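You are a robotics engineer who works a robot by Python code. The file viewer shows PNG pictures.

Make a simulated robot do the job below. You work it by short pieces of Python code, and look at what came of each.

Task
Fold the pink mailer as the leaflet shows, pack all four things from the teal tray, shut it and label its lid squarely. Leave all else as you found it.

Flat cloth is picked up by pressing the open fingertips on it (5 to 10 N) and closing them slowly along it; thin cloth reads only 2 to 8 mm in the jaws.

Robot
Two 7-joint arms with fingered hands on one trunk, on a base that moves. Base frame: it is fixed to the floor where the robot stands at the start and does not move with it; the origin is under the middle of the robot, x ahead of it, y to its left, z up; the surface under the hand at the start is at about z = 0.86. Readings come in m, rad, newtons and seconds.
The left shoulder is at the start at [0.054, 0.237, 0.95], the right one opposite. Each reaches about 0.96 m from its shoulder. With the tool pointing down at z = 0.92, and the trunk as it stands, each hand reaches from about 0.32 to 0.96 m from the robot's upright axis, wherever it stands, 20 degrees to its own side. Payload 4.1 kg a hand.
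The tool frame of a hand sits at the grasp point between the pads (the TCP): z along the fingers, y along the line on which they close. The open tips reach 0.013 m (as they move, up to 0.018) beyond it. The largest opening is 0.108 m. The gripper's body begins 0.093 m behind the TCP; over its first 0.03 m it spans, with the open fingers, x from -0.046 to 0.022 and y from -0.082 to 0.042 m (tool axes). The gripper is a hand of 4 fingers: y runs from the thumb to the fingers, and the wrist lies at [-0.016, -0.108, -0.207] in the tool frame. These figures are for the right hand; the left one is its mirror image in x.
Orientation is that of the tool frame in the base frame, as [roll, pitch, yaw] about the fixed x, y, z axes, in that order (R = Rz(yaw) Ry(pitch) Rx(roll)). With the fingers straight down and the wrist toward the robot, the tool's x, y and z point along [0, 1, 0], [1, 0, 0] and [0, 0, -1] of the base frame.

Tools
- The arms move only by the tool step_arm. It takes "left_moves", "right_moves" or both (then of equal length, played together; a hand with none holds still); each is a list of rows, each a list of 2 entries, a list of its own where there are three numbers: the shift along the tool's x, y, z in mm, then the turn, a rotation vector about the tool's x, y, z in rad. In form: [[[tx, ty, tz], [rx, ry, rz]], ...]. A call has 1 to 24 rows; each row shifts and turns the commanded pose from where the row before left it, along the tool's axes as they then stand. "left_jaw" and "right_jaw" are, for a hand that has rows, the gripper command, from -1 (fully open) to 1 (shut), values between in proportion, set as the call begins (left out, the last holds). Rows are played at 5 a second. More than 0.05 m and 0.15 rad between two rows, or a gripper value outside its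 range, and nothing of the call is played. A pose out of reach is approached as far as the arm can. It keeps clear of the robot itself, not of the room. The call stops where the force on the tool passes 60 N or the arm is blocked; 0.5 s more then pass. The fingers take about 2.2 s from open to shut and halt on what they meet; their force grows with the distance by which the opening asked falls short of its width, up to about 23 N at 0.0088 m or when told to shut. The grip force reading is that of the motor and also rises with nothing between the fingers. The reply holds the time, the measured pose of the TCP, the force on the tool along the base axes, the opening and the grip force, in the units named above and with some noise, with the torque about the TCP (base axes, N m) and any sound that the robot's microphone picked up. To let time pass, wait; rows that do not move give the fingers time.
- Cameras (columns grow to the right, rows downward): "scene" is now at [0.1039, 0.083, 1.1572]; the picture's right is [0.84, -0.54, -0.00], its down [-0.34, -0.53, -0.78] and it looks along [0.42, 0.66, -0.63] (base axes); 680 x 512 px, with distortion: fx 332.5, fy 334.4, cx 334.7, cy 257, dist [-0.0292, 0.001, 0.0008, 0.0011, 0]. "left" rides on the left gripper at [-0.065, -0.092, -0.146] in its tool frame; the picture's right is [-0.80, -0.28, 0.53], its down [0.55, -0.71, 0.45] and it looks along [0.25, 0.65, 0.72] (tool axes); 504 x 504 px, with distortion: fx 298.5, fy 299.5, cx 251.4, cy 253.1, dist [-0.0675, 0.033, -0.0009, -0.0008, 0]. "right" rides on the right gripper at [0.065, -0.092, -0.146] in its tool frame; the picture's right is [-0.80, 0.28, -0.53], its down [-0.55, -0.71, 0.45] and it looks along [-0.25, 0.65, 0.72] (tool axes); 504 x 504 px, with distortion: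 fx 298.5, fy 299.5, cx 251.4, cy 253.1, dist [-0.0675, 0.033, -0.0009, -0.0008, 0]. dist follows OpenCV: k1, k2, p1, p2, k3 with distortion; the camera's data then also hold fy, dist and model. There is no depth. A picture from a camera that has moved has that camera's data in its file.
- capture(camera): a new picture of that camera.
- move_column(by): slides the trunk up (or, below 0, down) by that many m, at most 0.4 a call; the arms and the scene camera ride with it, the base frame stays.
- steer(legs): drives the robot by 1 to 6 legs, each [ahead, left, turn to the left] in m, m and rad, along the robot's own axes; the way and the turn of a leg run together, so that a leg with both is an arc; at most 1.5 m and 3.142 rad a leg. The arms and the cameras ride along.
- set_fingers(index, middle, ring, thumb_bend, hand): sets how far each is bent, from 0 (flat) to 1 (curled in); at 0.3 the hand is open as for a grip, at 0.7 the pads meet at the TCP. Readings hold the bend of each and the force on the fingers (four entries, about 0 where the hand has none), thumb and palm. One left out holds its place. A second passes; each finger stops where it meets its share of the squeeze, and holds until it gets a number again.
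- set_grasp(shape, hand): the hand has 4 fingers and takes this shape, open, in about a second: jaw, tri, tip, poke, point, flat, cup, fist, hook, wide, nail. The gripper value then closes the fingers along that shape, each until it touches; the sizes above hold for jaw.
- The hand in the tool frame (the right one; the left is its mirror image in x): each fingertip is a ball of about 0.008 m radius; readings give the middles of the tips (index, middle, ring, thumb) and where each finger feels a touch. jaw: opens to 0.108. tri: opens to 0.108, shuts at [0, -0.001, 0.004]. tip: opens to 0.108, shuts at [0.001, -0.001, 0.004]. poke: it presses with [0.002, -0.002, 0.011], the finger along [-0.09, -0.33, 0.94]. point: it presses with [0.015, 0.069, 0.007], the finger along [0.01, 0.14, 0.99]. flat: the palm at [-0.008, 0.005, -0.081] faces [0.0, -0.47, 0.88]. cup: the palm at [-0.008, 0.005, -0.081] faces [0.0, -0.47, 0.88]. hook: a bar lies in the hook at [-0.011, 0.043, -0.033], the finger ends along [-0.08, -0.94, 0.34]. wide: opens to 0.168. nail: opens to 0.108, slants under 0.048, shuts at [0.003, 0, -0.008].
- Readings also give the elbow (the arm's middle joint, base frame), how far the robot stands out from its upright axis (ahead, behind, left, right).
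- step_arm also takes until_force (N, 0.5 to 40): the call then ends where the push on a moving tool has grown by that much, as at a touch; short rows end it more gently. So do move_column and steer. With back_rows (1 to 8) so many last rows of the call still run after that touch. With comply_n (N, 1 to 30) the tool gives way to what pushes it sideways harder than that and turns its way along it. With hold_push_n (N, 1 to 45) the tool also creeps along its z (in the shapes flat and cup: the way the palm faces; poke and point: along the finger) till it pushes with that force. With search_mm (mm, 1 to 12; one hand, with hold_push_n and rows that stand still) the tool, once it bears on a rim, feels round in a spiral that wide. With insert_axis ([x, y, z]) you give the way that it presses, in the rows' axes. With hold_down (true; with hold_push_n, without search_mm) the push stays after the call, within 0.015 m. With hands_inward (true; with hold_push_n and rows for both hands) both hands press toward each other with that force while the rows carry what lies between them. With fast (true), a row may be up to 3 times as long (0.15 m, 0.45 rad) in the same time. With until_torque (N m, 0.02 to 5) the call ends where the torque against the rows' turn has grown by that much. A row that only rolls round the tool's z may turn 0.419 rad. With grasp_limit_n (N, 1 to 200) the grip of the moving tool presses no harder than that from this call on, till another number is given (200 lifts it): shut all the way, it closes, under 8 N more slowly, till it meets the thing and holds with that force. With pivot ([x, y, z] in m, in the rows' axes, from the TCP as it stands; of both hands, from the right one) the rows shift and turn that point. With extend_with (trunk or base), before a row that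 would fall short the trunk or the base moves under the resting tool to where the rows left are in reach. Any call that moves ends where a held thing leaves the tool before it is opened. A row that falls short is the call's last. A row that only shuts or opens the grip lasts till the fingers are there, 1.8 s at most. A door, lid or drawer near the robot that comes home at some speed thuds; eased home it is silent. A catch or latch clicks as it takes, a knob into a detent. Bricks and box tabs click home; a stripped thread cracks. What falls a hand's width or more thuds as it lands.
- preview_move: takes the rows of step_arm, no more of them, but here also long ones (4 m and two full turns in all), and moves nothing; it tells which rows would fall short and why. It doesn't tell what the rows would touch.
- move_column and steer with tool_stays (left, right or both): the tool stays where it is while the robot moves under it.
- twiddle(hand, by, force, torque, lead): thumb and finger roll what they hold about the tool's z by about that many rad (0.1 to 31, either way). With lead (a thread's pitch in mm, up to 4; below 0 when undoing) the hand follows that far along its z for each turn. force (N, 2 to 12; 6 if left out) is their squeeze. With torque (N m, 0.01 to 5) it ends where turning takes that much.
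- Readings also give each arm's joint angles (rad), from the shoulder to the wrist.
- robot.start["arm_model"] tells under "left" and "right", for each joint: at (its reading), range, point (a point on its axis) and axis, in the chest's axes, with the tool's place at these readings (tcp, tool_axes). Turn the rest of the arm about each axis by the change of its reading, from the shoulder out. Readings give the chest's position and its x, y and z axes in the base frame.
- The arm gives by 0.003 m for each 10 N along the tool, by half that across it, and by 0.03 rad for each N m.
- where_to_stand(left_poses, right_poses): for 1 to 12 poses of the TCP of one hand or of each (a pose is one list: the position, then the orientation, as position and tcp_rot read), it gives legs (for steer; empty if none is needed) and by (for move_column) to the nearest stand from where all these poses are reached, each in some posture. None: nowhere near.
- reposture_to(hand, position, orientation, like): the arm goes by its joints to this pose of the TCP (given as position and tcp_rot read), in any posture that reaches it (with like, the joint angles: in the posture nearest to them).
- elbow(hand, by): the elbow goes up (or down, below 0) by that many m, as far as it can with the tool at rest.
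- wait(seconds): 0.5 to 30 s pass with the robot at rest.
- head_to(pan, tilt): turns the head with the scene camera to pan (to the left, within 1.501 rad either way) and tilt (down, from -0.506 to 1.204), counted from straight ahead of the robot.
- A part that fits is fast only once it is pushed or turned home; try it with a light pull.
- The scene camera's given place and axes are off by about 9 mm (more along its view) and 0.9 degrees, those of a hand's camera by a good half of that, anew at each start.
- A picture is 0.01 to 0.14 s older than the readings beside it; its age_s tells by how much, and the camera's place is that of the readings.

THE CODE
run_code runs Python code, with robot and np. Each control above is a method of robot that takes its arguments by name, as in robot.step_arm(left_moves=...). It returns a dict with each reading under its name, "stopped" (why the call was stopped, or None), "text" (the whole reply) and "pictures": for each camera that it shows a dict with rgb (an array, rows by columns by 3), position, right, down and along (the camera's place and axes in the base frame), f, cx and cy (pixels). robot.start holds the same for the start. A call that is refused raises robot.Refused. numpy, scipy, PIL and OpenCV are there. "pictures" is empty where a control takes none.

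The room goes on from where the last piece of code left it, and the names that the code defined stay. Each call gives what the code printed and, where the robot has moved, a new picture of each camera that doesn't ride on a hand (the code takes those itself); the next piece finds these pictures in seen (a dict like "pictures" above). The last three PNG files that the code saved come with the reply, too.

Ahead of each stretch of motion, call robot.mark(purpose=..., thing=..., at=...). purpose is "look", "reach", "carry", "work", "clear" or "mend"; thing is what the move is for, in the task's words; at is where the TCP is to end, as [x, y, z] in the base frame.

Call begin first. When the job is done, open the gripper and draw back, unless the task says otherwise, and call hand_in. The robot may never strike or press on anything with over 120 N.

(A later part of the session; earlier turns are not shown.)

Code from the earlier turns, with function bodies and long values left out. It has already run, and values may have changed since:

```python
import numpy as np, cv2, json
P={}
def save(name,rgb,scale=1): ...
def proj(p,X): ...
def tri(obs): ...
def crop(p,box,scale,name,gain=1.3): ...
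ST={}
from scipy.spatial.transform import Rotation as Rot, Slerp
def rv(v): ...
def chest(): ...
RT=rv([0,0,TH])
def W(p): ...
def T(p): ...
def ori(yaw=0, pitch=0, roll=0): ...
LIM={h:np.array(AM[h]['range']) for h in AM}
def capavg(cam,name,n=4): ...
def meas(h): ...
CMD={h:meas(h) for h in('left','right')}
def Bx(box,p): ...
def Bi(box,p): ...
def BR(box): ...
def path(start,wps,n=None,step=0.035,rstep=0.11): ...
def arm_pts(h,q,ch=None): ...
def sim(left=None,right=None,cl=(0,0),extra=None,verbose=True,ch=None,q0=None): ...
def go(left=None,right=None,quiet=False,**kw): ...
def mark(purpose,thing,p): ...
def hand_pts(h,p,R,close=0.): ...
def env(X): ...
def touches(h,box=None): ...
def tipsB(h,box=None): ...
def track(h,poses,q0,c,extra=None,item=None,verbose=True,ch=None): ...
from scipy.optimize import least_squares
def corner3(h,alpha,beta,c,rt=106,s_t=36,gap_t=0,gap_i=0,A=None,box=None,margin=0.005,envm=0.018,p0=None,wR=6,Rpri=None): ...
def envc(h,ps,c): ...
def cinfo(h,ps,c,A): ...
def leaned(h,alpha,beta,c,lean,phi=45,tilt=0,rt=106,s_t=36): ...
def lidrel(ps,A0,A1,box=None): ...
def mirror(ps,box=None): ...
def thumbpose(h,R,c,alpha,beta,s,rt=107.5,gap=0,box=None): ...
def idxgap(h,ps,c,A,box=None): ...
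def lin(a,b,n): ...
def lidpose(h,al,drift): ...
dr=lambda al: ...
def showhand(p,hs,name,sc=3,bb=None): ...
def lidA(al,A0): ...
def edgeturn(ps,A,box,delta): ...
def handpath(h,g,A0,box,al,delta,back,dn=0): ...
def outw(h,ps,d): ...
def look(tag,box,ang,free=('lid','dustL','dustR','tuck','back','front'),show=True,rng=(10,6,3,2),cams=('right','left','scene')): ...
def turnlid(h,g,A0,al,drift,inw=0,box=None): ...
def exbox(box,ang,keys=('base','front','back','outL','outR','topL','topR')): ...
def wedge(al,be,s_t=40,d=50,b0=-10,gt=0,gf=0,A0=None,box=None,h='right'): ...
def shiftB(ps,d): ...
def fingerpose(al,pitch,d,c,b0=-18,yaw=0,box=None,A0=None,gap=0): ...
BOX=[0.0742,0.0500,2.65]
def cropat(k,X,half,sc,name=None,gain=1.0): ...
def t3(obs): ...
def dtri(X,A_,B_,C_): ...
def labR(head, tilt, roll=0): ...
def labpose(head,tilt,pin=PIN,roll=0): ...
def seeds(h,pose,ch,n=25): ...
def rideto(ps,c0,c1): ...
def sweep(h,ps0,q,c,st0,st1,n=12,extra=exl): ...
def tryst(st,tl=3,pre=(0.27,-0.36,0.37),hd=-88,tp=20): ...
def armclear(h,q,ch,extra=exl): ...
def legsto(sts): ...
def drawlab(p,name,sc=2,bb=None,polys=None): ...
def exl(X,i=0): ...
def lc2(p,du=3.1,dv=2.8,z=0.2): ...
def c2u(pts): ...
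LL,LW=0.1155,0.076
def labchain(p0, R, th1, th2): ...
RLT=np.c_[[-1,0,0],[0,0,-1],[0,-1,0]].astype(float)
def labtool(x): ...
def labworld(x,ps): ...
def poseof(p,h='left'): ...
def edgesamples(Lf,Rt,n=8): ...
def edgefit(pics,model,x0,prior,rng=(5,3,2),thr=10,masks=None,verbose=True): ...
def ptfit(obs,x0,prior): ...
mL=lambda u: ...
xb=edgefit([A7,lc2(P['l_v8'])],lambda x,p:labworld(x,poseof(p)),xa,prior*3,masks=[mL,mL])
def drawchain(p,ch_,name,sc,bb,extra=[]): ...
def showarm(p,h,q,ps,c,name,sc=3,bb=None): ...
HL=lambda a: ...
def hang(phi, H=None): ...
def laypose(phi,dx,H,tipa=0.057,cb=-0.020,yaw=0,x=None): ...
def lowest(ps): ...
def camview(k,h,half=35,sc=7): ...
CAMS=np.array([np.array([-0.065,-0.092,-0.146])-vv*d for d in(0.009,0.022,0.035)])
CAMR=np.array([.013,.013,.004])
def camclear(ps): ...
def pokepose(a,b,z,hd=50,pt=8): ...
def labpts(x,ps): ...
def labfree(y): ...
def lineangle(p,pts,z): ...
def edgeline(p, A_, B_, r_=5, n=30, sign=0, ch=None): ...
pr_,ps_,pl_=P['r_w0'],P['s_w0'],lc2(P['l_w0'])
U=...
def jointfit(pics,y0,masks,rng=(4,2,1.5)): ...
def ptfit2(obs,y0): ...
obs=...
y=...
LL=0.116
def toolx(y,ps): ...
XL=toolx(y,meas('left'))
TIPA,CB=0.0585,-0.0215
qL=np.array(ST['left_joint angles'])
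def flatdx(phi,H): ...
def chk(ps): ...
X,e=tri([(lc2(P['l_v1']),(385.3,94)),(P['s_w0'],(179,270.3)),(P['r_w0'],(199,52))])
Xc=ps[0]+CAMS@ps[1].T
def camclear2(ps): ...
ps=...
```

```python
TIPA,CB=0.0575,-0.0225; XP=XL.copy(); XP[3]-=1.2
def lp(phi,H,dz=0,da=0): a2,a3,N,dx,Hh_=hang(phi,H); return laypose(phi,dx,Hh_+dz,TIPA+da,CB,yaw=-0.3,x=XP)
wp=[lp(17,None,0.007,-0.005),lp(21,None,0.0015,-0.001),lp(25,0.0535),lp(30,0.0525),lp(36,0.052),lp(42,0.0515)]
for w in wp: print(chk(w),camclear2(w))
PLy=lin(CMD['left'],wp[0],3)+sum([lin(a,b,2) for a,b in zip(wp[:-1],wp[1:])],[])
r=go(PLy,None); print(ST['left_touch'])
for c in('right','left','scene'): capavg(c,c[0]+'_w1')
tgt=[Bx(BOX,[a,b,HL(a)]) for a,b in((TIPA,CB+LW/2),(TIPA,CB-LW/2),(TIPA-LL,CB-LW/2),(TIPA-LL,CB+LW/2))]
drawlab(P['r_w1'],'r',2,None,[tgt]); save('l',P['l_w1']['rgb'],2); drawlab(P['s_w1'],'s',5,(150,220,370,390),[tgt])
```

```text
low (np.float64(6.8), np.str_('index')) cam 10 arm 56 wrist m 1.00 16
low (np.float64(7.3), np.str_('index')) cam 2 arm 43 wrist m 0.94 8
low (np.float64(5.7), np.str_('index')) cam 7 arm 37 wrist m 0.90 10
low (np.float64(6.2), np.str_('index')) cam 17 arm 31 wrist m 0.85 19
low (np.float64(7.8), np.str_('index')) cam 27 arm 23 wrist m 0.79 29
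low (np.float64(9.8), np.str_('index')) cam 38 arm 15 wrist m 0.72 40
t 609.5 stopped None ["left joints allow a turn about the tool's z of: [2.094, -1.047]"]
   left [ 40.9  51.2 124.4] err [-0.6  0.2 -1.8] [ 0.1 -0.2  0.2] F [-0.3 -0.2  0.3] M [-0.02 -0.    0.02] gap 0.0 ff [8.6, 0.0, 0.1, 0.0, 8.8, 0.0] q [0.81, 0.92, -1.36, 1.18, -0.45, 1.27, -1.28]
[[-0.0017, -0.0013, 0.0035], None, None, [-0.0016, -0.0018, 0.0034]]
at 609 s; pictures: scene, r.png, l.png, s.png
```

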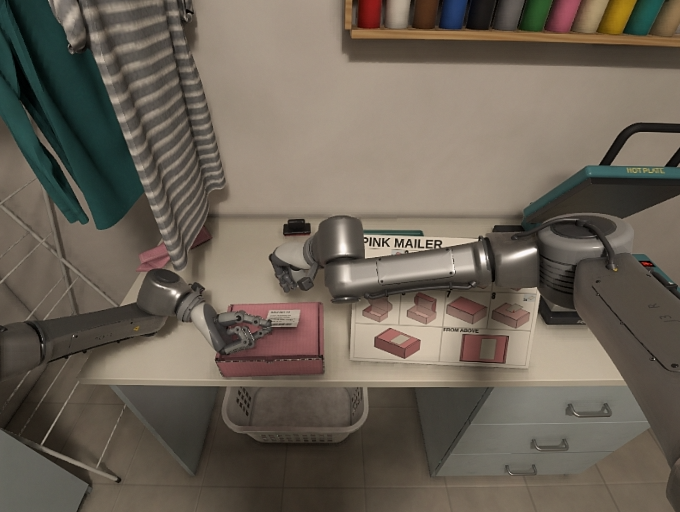

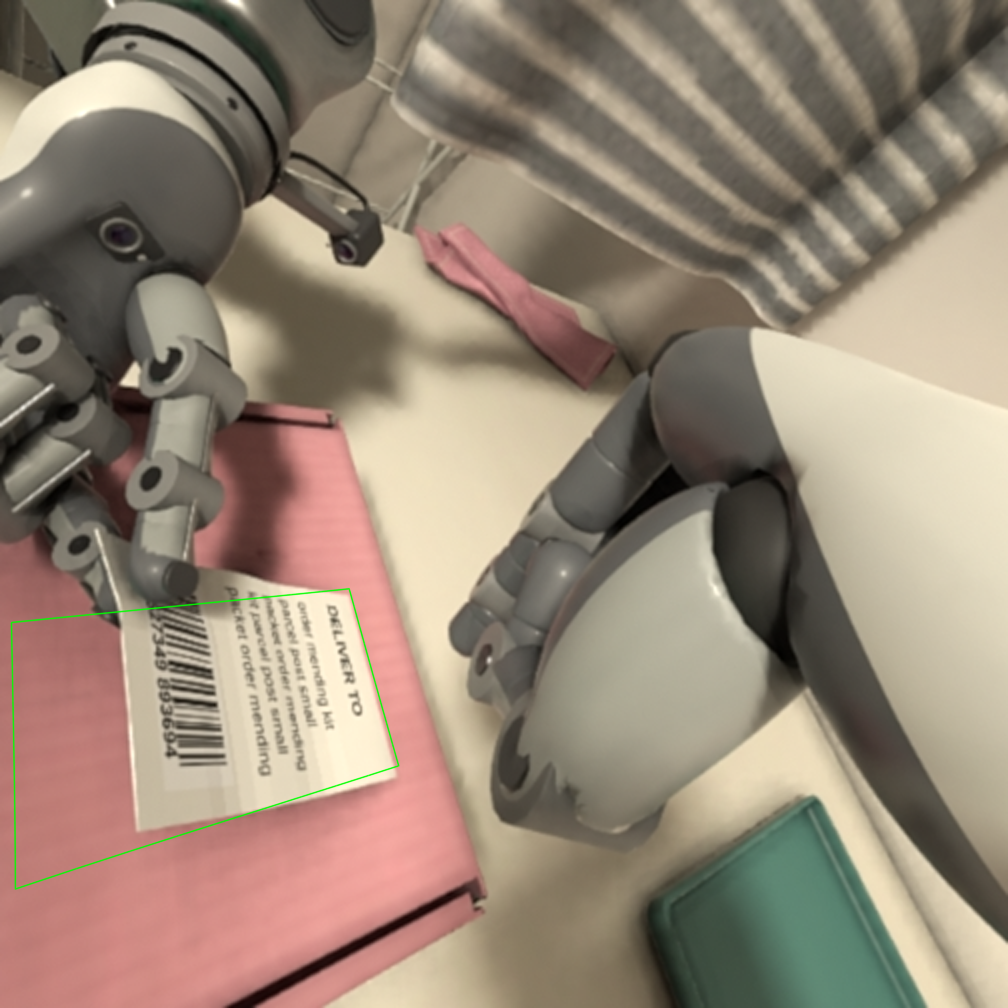

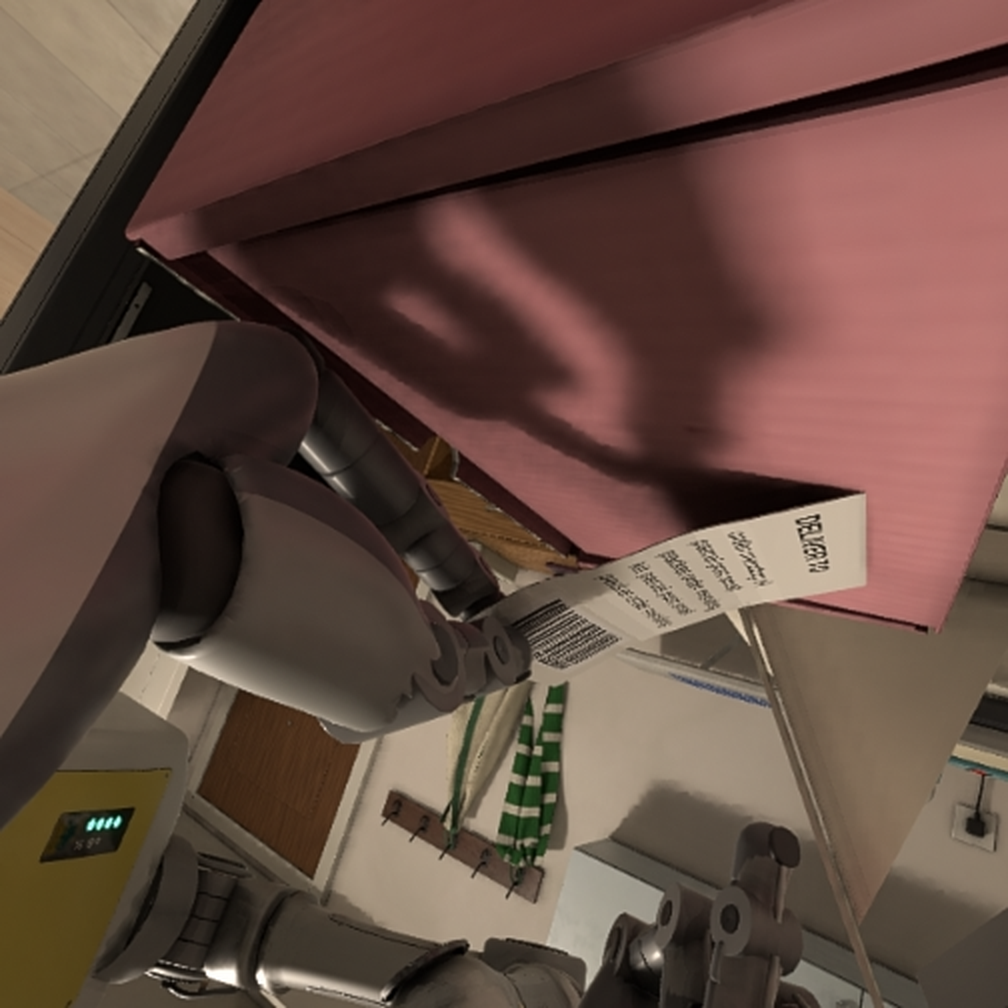

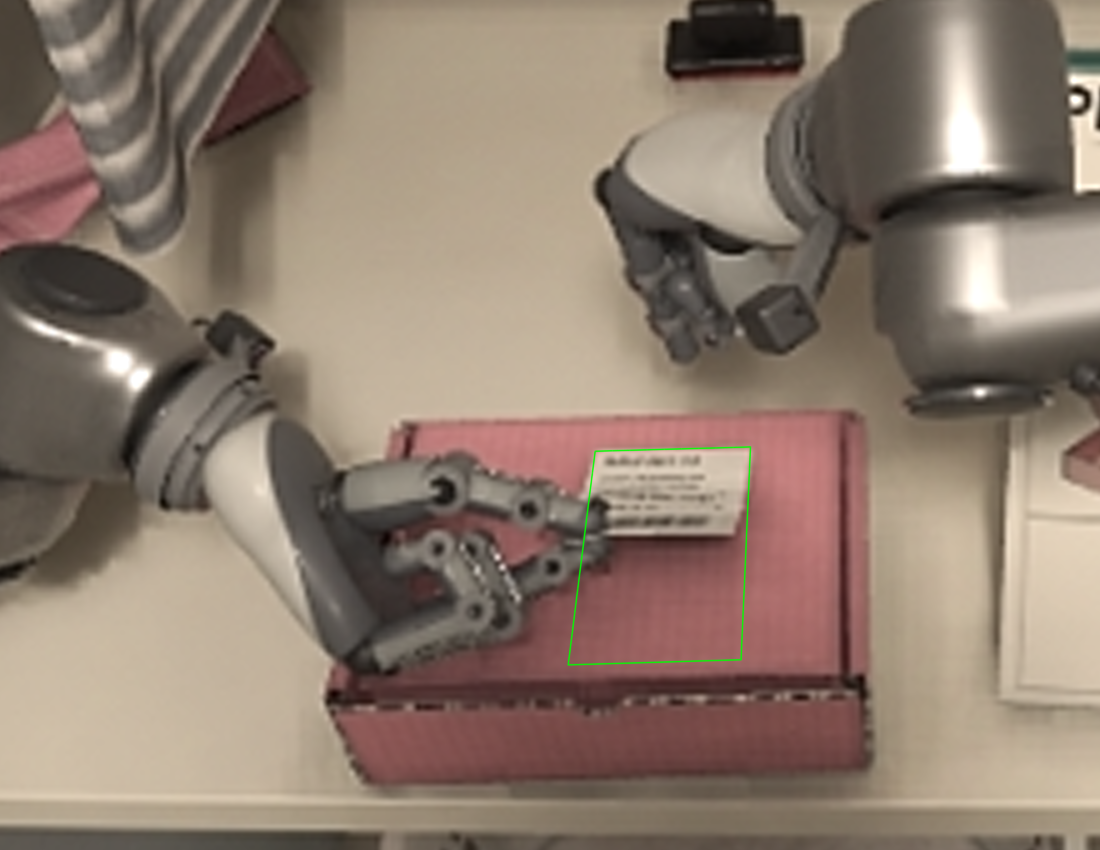

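```python
crop(P['r_w1'],(30,250,230,430),5,'a',1.1); crop(P['s_w1'],(255,298,315,340),16,'b',1.2); crop(P['l_w1'],(250,230,450,350),6,'c',1.3)
print('tip edge, right cam',edgeline(P['r_w1'],(TIPA-0.002,CB+0.033,HL(TIPA)),(TIPA-0.002,CB-0.035,HL(TIPA)),3,ch=None))
```

```text
tip edge, right cam pos 56.0 yaw -0.78 (rms 0.07 n 30)
at 609 s; pictures: a.png, b.png, c.png
```

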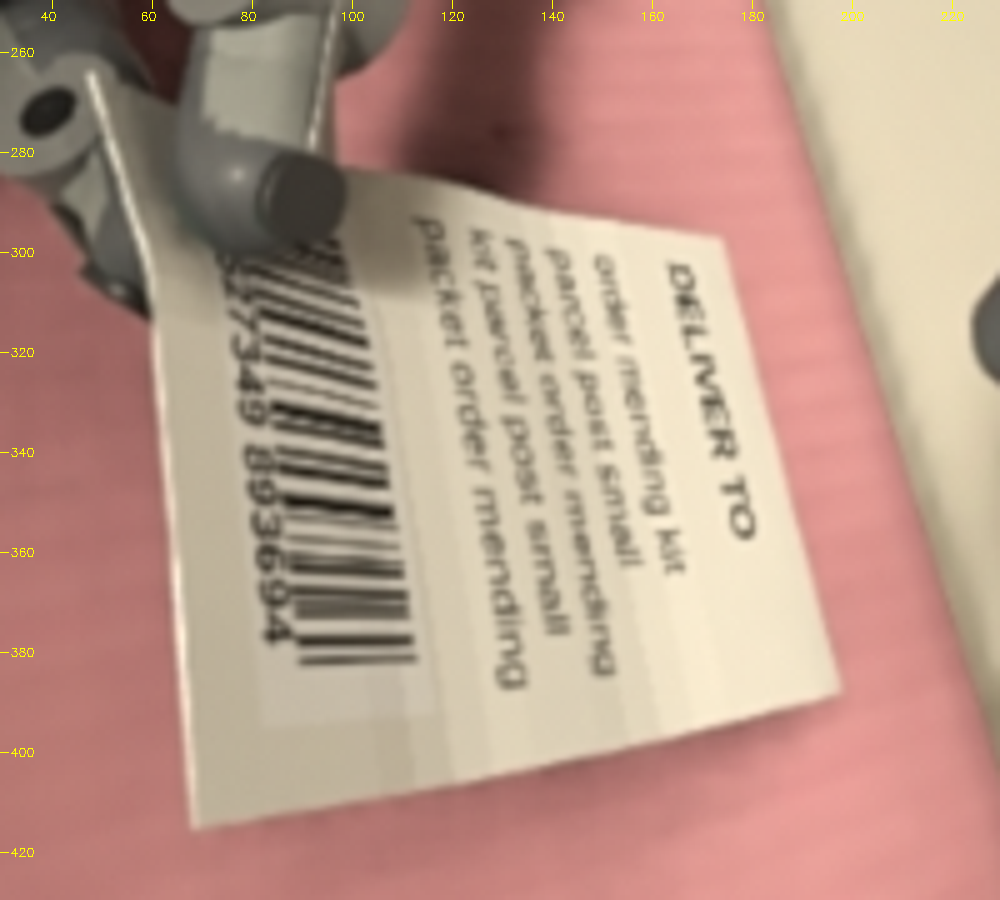

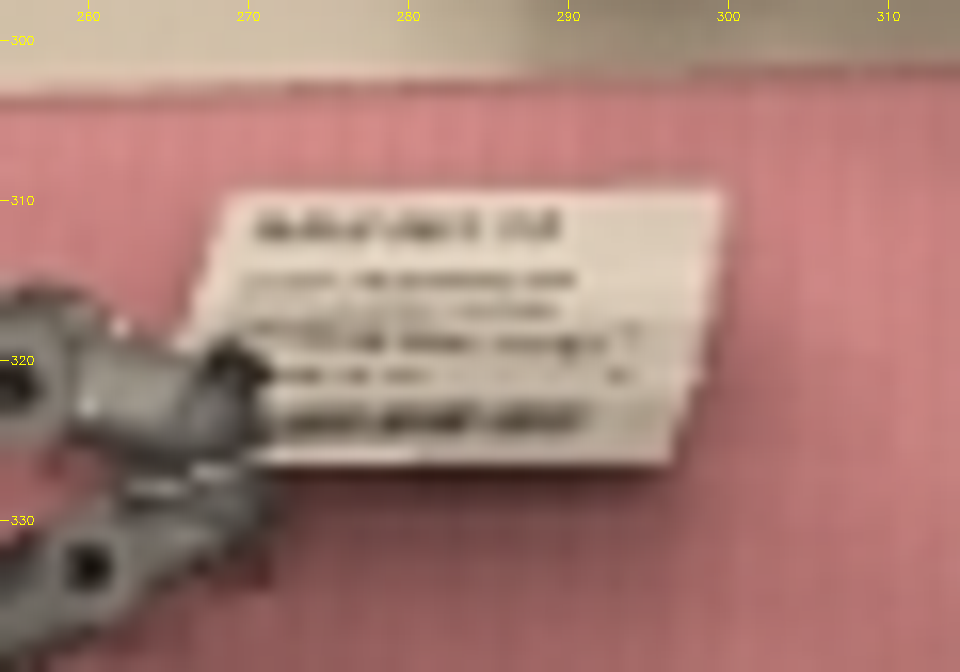

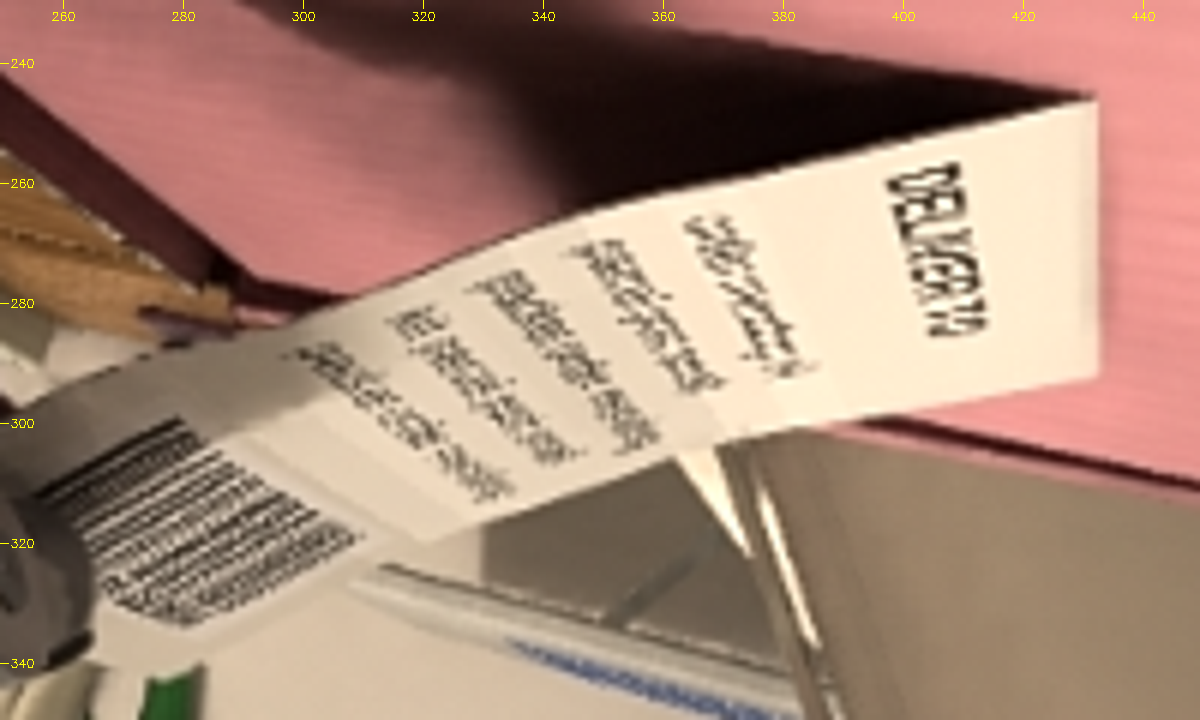

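```python
obs=[(P['r_w1'],{'R0':(68,415.2),'L3':(173.8,297),'R3':(197.6,388.2)}),(P['s_w1'],{'L3':(268.8,309.3),'R3':(299.8,309.3),'R0':(296.3,326.5)}),(lc2(P['l_w1']),{'L3':(432.3,246),'R3':(432.4,291.8),'R0':(275,342),'R1':(320.5,320),'L2':(347,264.7)})]
def ptfit3(obs,y0):
    def res(x):
        o=[]
        for j,(p,d) in enumerate(obs):
            Lf,Rt=labfree(x[:8]); off=np.zeros(3) if j==0 else x[8+3*(j-1):11+3*(j-1)]/1000
            for k,uv in d.items(): o+=list(proj(p,W((Lf if k[0]=='L' else Rt)[int(k[1])][None]+off))[0]-uv)
        return np.r_[o,x[8:]/3]
    so=least_squares(res,np.r_[y0,np.zeros(3*len(obs)-3)]); print(np.round(so.x,2).tolist(),np.round(so.fun,1).tolist()); return so.x
y1=ptfit3(obs,[-42,-23,133,0,1,42,-10,-12]); Lf,Rt=labfree(y1[:8]); print(np.round(Bi(BOX,Lf)*1000,1).tolist(),np.round(Bi(BOX,Rt)*1000,1).tolist())
print(lowest(meas('left')))
for phi,H in((42,0.0485),(42,0.047),(45,0.047)):
    dx,a2=flatdx(phi,H); print('flat',phi,round(a2),round(dx*1000,1),chk(laypose(phi,dx,H,TIPA,CB,-0.3,XP)))
print(hang(42,0.0515),hang(42,0.0495))
```

```text
[-40.79, -24.78, 135.0, -0.85, 0.11, 40.18, -6.39, -11.58, 0.43, 1.95, 0.8, 3.63, 1.71, 0.45] [-0.4, -0.6, 0.7, 1.2, 0.4, -0.3, 0.4, 0.4, 0.5, -0.1, -0.3, -0.0, 0.2, 0.1, 0.2, -0.5, 1.3, -0.2, -0.0, 0.1, -1.3, 0.3, 0.1, 0.7, 0.3, 1.2, 0.6, 0.2]
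[[-40.2, 13.2, 135.1], [-10.7, 12.8, 110.1], [21.4, 12.4, 88.6], [57.2, 11.9, 74.0]] [[-41.4, -62.8, 134.9], [-11.8, -63.2, 110.0], [20.3, -63.6, 88.5], [56.1, -64.1, 73.9]]
(np.float64(8.1), np.str_('index'))
flat 42 54 80.4 low (np.float64(6.5), np.str_('index')) cam 41 arm 7 wrist m 0.70
flat 42 50 82.3 low (np.float64(5.1), np.str_('index')) cam 43 arm 9 wrist m 0.71
flat 45 48 82.5 low (np.float64(6.3), np.str_('palm')) cam 48 arm 6 wrist m 0.68
(np.float64(32.0107699638682), np.float64(20.97049177160271), np.float64(1.6823402842440947), np.float64(0.08795693951266847), np.float64(0.0515)) (np.float64(30.805994348866395), np.float64(18.911596207561498), np.float64(1.7573096650019786), np.float64(0.0888544997023837), np.float64(0.0495))
at 609 s; pictures: none, as the robot has not moved
```

```python
cl0=CMD['left']
def lmove(x,da=7.0,db=3.5,dh=-3.5,yaw=0.7):
    piv=cl0[0]; D=rv([0,0,np.radians(yaw*x[1])]); return (cl0[0]+BR(BOX)@np.array([da*x[0],db*x[1],dh*x[0]])/1000,D@cl0[1])
PA,PB=0.030,-0.023
pr=path(CMD['right'],[pokepose(PA+0.006,PB-0.003,0.035),pokepose(PA+0.001,PB,0.014)],n=6)+[pokepose(PA,PB,z) for z in(0.0105,0.0075,0.0045,0.002)]
pl=[lmove((0,k/6)) for k in range(1,7)]+[lmove((x,1)) for x in(0.15,0.4,0.7,1.0)]
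sim(pl,pr,cl=(0.99,0.99),extra=lambda X,i:{k:v for k,v in exl(X).items() if k!='mailer'})
mark('work','label',pokepose(PA,PB,0)[0])
r=go(pl,pr); print(ST['left_touch'],touches('right'))
for c in('right','left','scene'): capavg(c,c[0]+'_w2')
drawlab(P['r_w2'],'r',2,None,[tgt]); save('l',P['l_w2']['rgb'],2); drawlab(P['s_w2'],'s',5,(150,220,370,390),[tgt])
```

```text
n 10 joint margin {'left': (np.float64(0.71), 9), 'right': (np.float64(0.82), 9)} {'left': [0.81, 0.91, -1.36, 1.14, -0.44, 1.29, -1.29], 'right': [1.15, 0.42, -1.54, 1.56, 0.58, -0.62, 0.89]}
   l:shirt 11@9 wrist | hands 39@9 thumb/thumb
t 612.0 stopped None ["left joints allow a turn about the tool's z of: [2.094, -0.873]", "right joints allow a turn about the tool's z of: [2.269, -1.571]"]
   left [ 49.   55.1 121.3] err [ 0.6  0.4 -1.4] [ 0.2 -0.2  0.1] F [-1.5  0.4 -0.2] M [-0.01  0.   -0.02] gap 0.0 ff [9.3, 0.1, 0.1, 0.0, 9.1, 0.1] q [0.81, 0.91, -1.36, 1.15, -0.45, 1.29, -1.29]
   right [106.   29.3  87.3] err [-1.1  1.7  0.5] [-0.3  0.   0.1] F [0.3 0.1 1. ] M [0.02 0.06 0.02] gap 0.0 ff [1.1, 0.0, 0.1, 0.0, 0.7, 0.1] q [1.18, 0.43, -1.57, 1.57, 0.57, -0.61, 0.93]
[[-0.0035, -0.0022, 0.0043], None, None, [-0.0032, -0.0019, 0.0029]] [[28.8, -14.7, 76.1], None, None, [7.8, -41.2, 105.5]]
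at 612 s; pictures: scene, r.png, l.png, s.png
```

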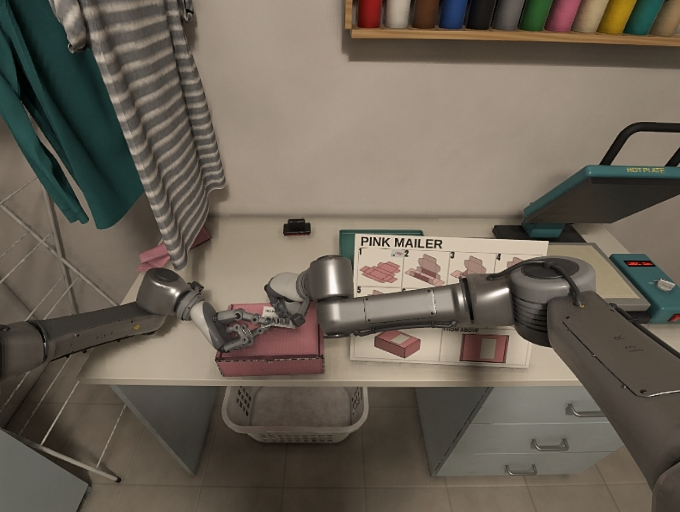

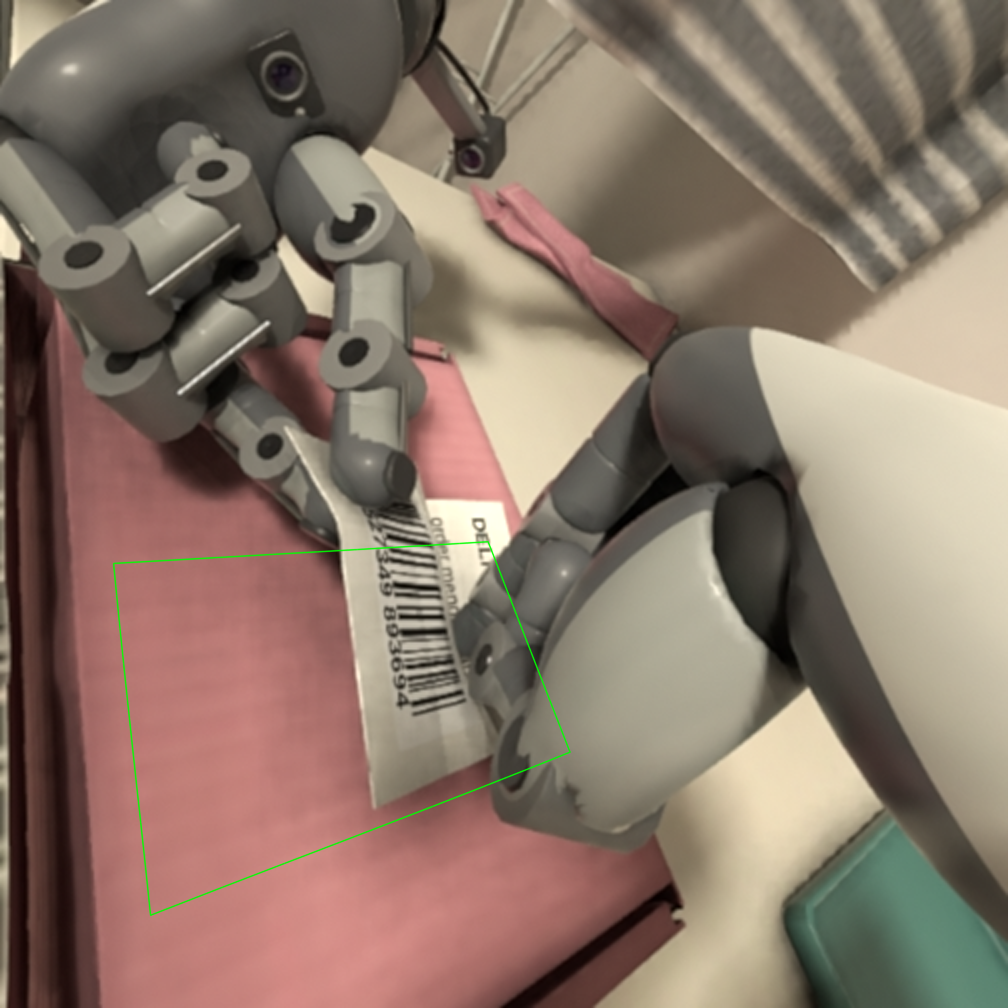

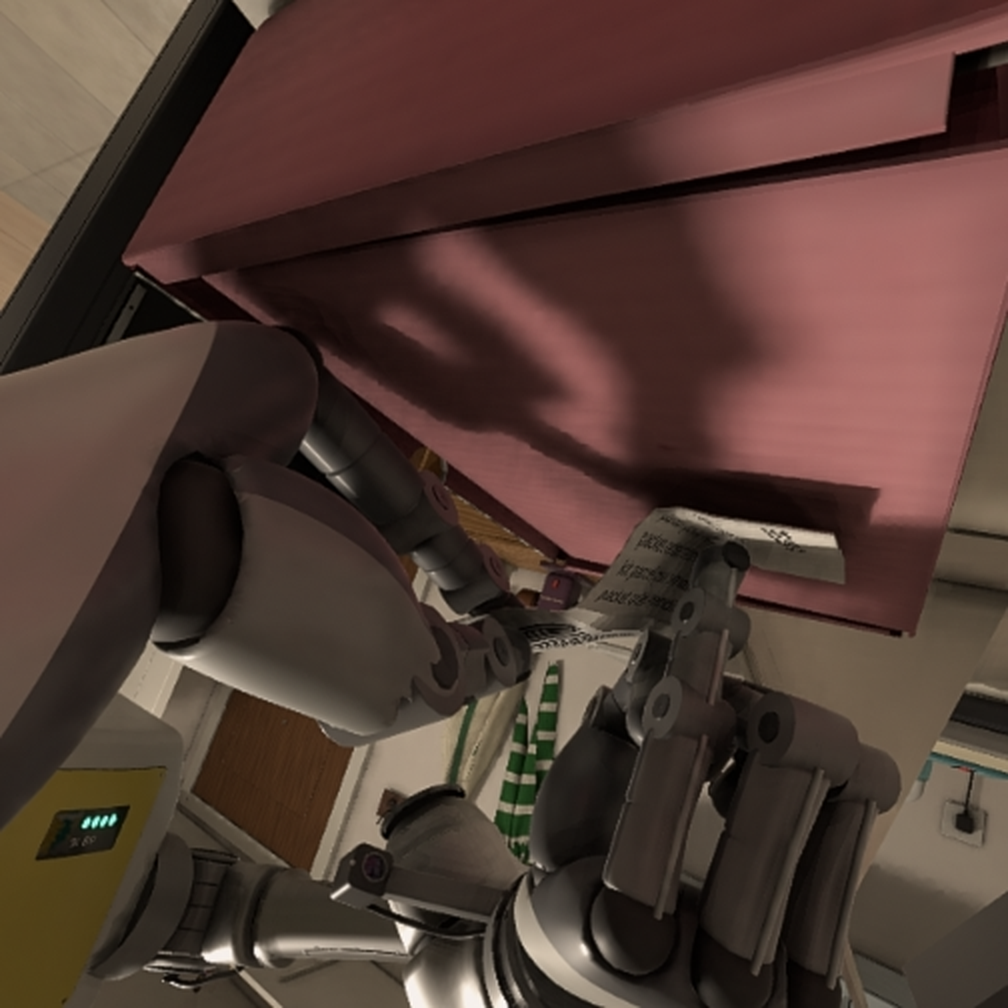

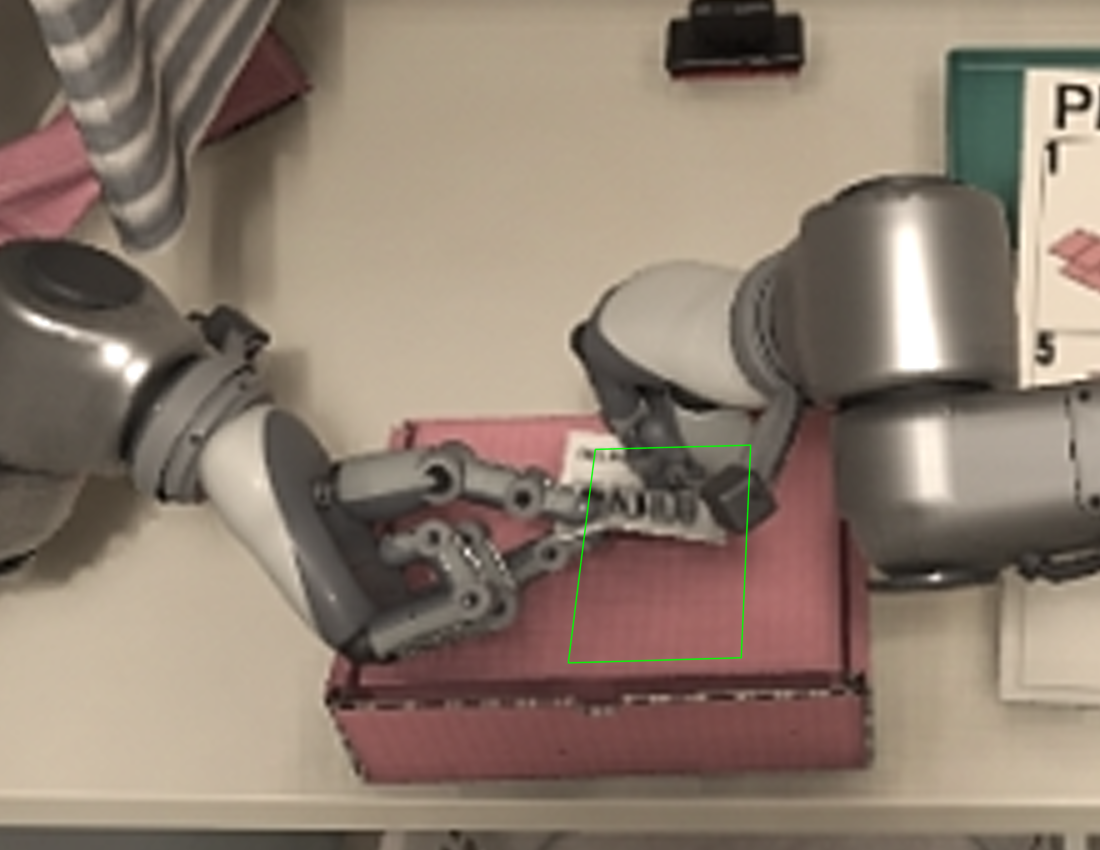

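```python
crop(P['r_w2'],(120,190,300,420),4,'a',1.2); crop(P['s_w2'],(250,298,315,340),16,'b',1.2); crop(P['l_w2'],(240,220,450,350),6,'c',1.8)
print((np.array(ST['right_fingertips'])*1000).round(1).tolist(),(np.array(ST['right_touch'][3])*1000).round(1),(np.array(ST['right_touch'][0])*1000).round(1),tipsB('right'),tipsB('left'))
```

```text
[[2.5, -0.5, 3.0], [-10.4, -4.5, -50.7], [-26.8, -6.5, -59.0], [5.5, -2.8, -45.0]] [  5.3 -26.6 -22. ] [ 6.3  2.9 11.7] [[28.8, -20.6, 84.3], [31.4, -37.4, 137.0], [41.9, -50.3, 145.0], [20.8, -25.3, 131.5]] [[-22.4, 1.9, 117.2], [-34.6, 69.8, 124.7], [-47.6, 77.3, 138.3], [-18.3, 3.5, 126.2]]
at 612 s; pictures: a.png, b.png, c.png
```

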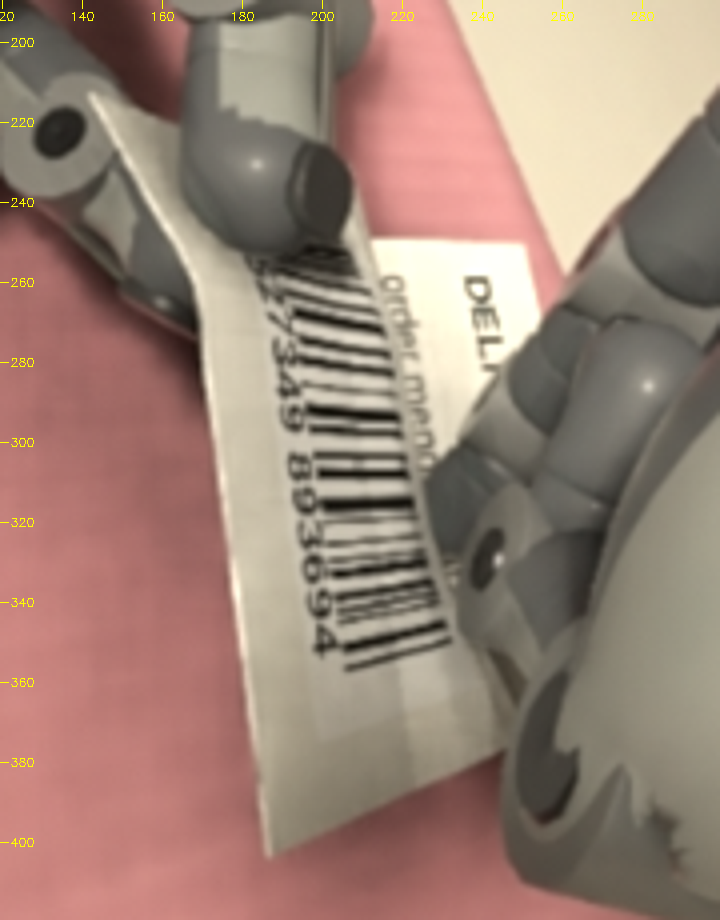

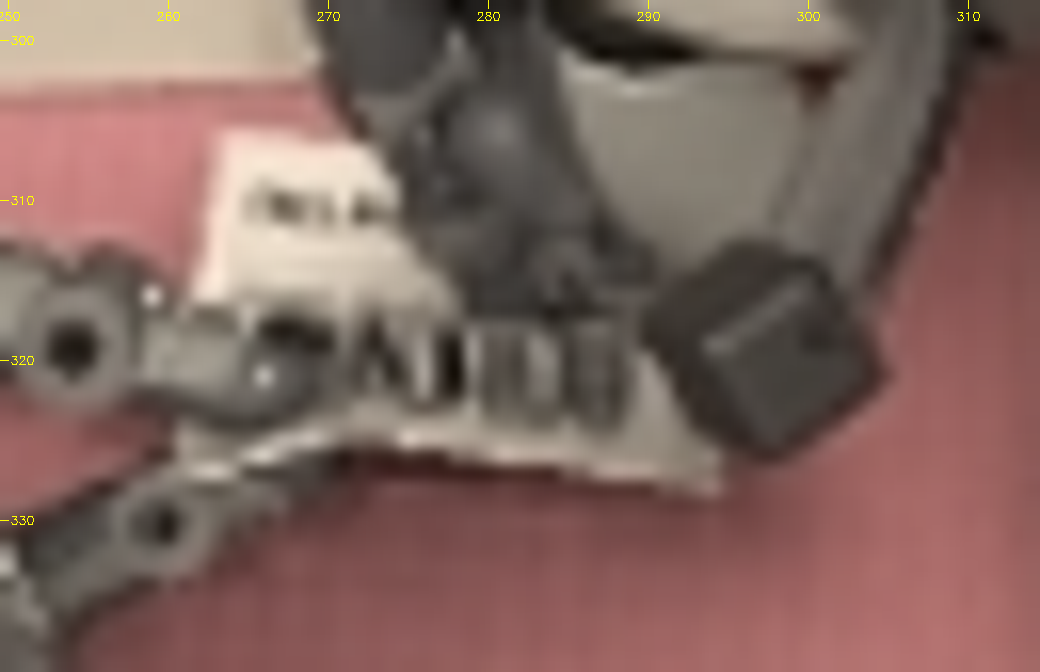

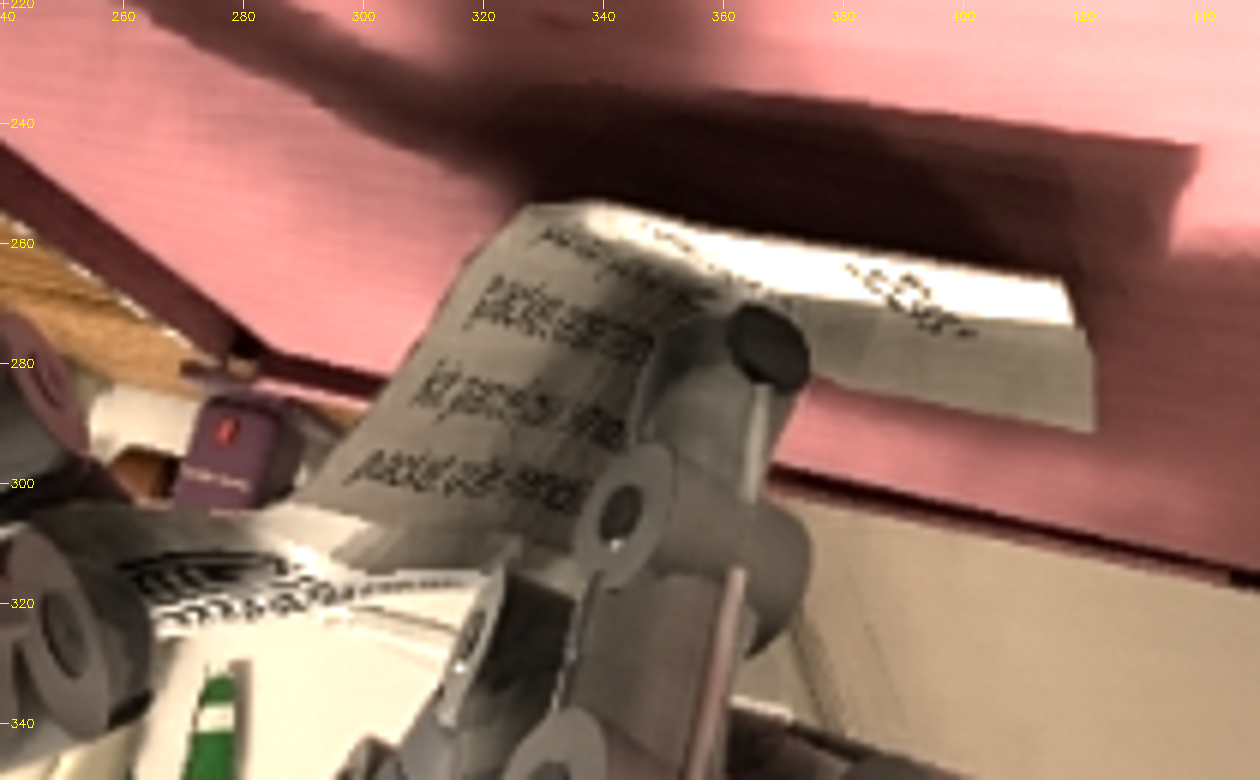

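```python
def shifted(p,off): q=dict(p); q['position']=np.array(p['position'])-RT@np.array(off)/1000; return q
pr_,ps_,pl_=P['r_w2'],shifted(P['s_w2'],y1[8:11]),shifted(lc2(P['l_w2']),y1[11:14])
def tB(obs): X,e=tri(obs); return np.round(Bi(BOX,T(X))*1000,1).tolist(),[x.tolist() for x in e]
print('L3',tB([(pr_,(251.2,250.5)),(ps_,(263.3,305.8)),(pl_,(416.5,266))]))
print('R0',tB([(pr_,(186.3,404)),(ps_,(294.8,328.3))]))
print('L0',tB([(pr_,(141.8,212.5)),(ps_,(260.8,326.5))]))
print('kink',tB([(pr_,(169,261)),(ps_,(271.5,324.3))]))
for z in(0.074,0.076,0.08): print('R3 at',z,lineangle(pl_,[(422,291.3)],z))
p=pr_; print('box back edge',edgeline(pr_,(0.079,0.09,0.075),(0.079,0.04,0.075),5,ch='pink'),edgeline(pr_,(0.03,-0.1055,0.0735),(0.065,-0.1055,0.0752),8))
print('before: L0',tB([(P['r_w1'],(47.3,263.5)),(shifted(P['s_w1'],y1[8:11]),(263,327))]))
```

```text
L3 ([61.1, 25.8, 84.4], [[-1.3, 0.9], [-0.1, -0.4], [0.1, 0.8]])
R0 ([-30.2, -57.8, 112.4], [[0.1, 0.2], [-0.0, 0.0]])
L0 ([-38.0, 12.1, 131.5], [[1.1, -0.7], [0.1, 0.2]])
kink ([-32.3, -9.8, 131.2], [[0.2, -0.2], [0.0, 0.0]])
R3 at 0.074 [[ 58.9 -51.6  74. ]]
R3 at 0.076 [[ 59.4 -44.   76. ]]
R3 at 0.08 [[ 60.6 -28.7  80. ]]
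box back edge pos 79.4 yaw 0.10 (rms 0.08 n 30) pos -106.8 yaw 0.41 (rms 0.03 n 30)
before: L0 ([-45.4, 5.9, 142.9], [[-1.2, 2.0], [-0.4, -0.3]])
at 612 s; pictures: none, as the robot has not moved
```

```python
def pokepose(a,b,z,hd=50,pt=8):
    R=BR(BOX)@ori(hd,pt); return Bx(BOX,[a,b,HL(a)+z+0.0088])-R@np.array([0.0025,0.003,0.004]),R
Rn=pokepose(0.036,-0.024,0.012,58,-18)
pr=path(CMD['right'],[pokepose(0.033,-0.022,0.011,52,0),Rn],n=6)
sim(None,pr,cl=(0.99,0.99),extra=lambda X,i:{k:v for k,v in exl(X).items() if k!='mailer'})
print('knuckle',np.round(Bi(BOX,Rn[0]+Rn[1]@np.array([5.3,-26.6,-22])/1000)*1000),'pressed',np.round(Bi(BOX,pokepose(0.036,-0.024,0,58,-18)[0]+Rn[1]@np.array([5.3,-26.6,-22])/1000)*1000))
mark('mend','label',Rn[0])
r=go(None,pr); print(ST['left_touch'],touches('right'),tipsB('right'))
for c in('right','left','scene'): capavg(c,c[0]+'_w3')
drawlab(P['r_w3'],'r',2,None,[tgt]); crop(P['l_w3'],(240,200,460,350),5,'l',1.6); drawlab(P['s_w3'],'s',8,(220,270,340,370),[tgt])
```

```text
n 6 joint margin {'right': (np.float64(0.62), 5)} {'right': [1.5, 0.22, -1.7, 1.25, 1.51, -0.82, 0.31]}
   hands 40@0 thumb/thumb
knuckle [ 23. -40. 129.] pressed [ 23. -40. 117.]
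t 613.7 stopped None ["right joints allow a turn about the tool's z of: [1.745, -0.698]"]
   right [112.5  26.3  99.7] err [-0.1  1.3  0.2] [-0.   0.1  0.3] F [0.2 0.7 0.1] M [-0.01 -0.03  0.  ] gap 0.0 ff [0.1, 0.1, 0.1, 0.0, 0.0, 0.0] q [1.52, 0.22, -1.73, 1.27, 1.52, -0.79, 0.32]
[[-0.0031, -0.0023, 0.0044], None, None, [-0.0035, -0.0023, 0.0034]] [] [[34.3, -25.3, 97.0], [52.1, -21.2, 149.3], [66.4, -29.2, 157.8], [38.5, -12.9, 143.4]]
at 614 s; pictures: scene, r.png, l.png, s.png
```

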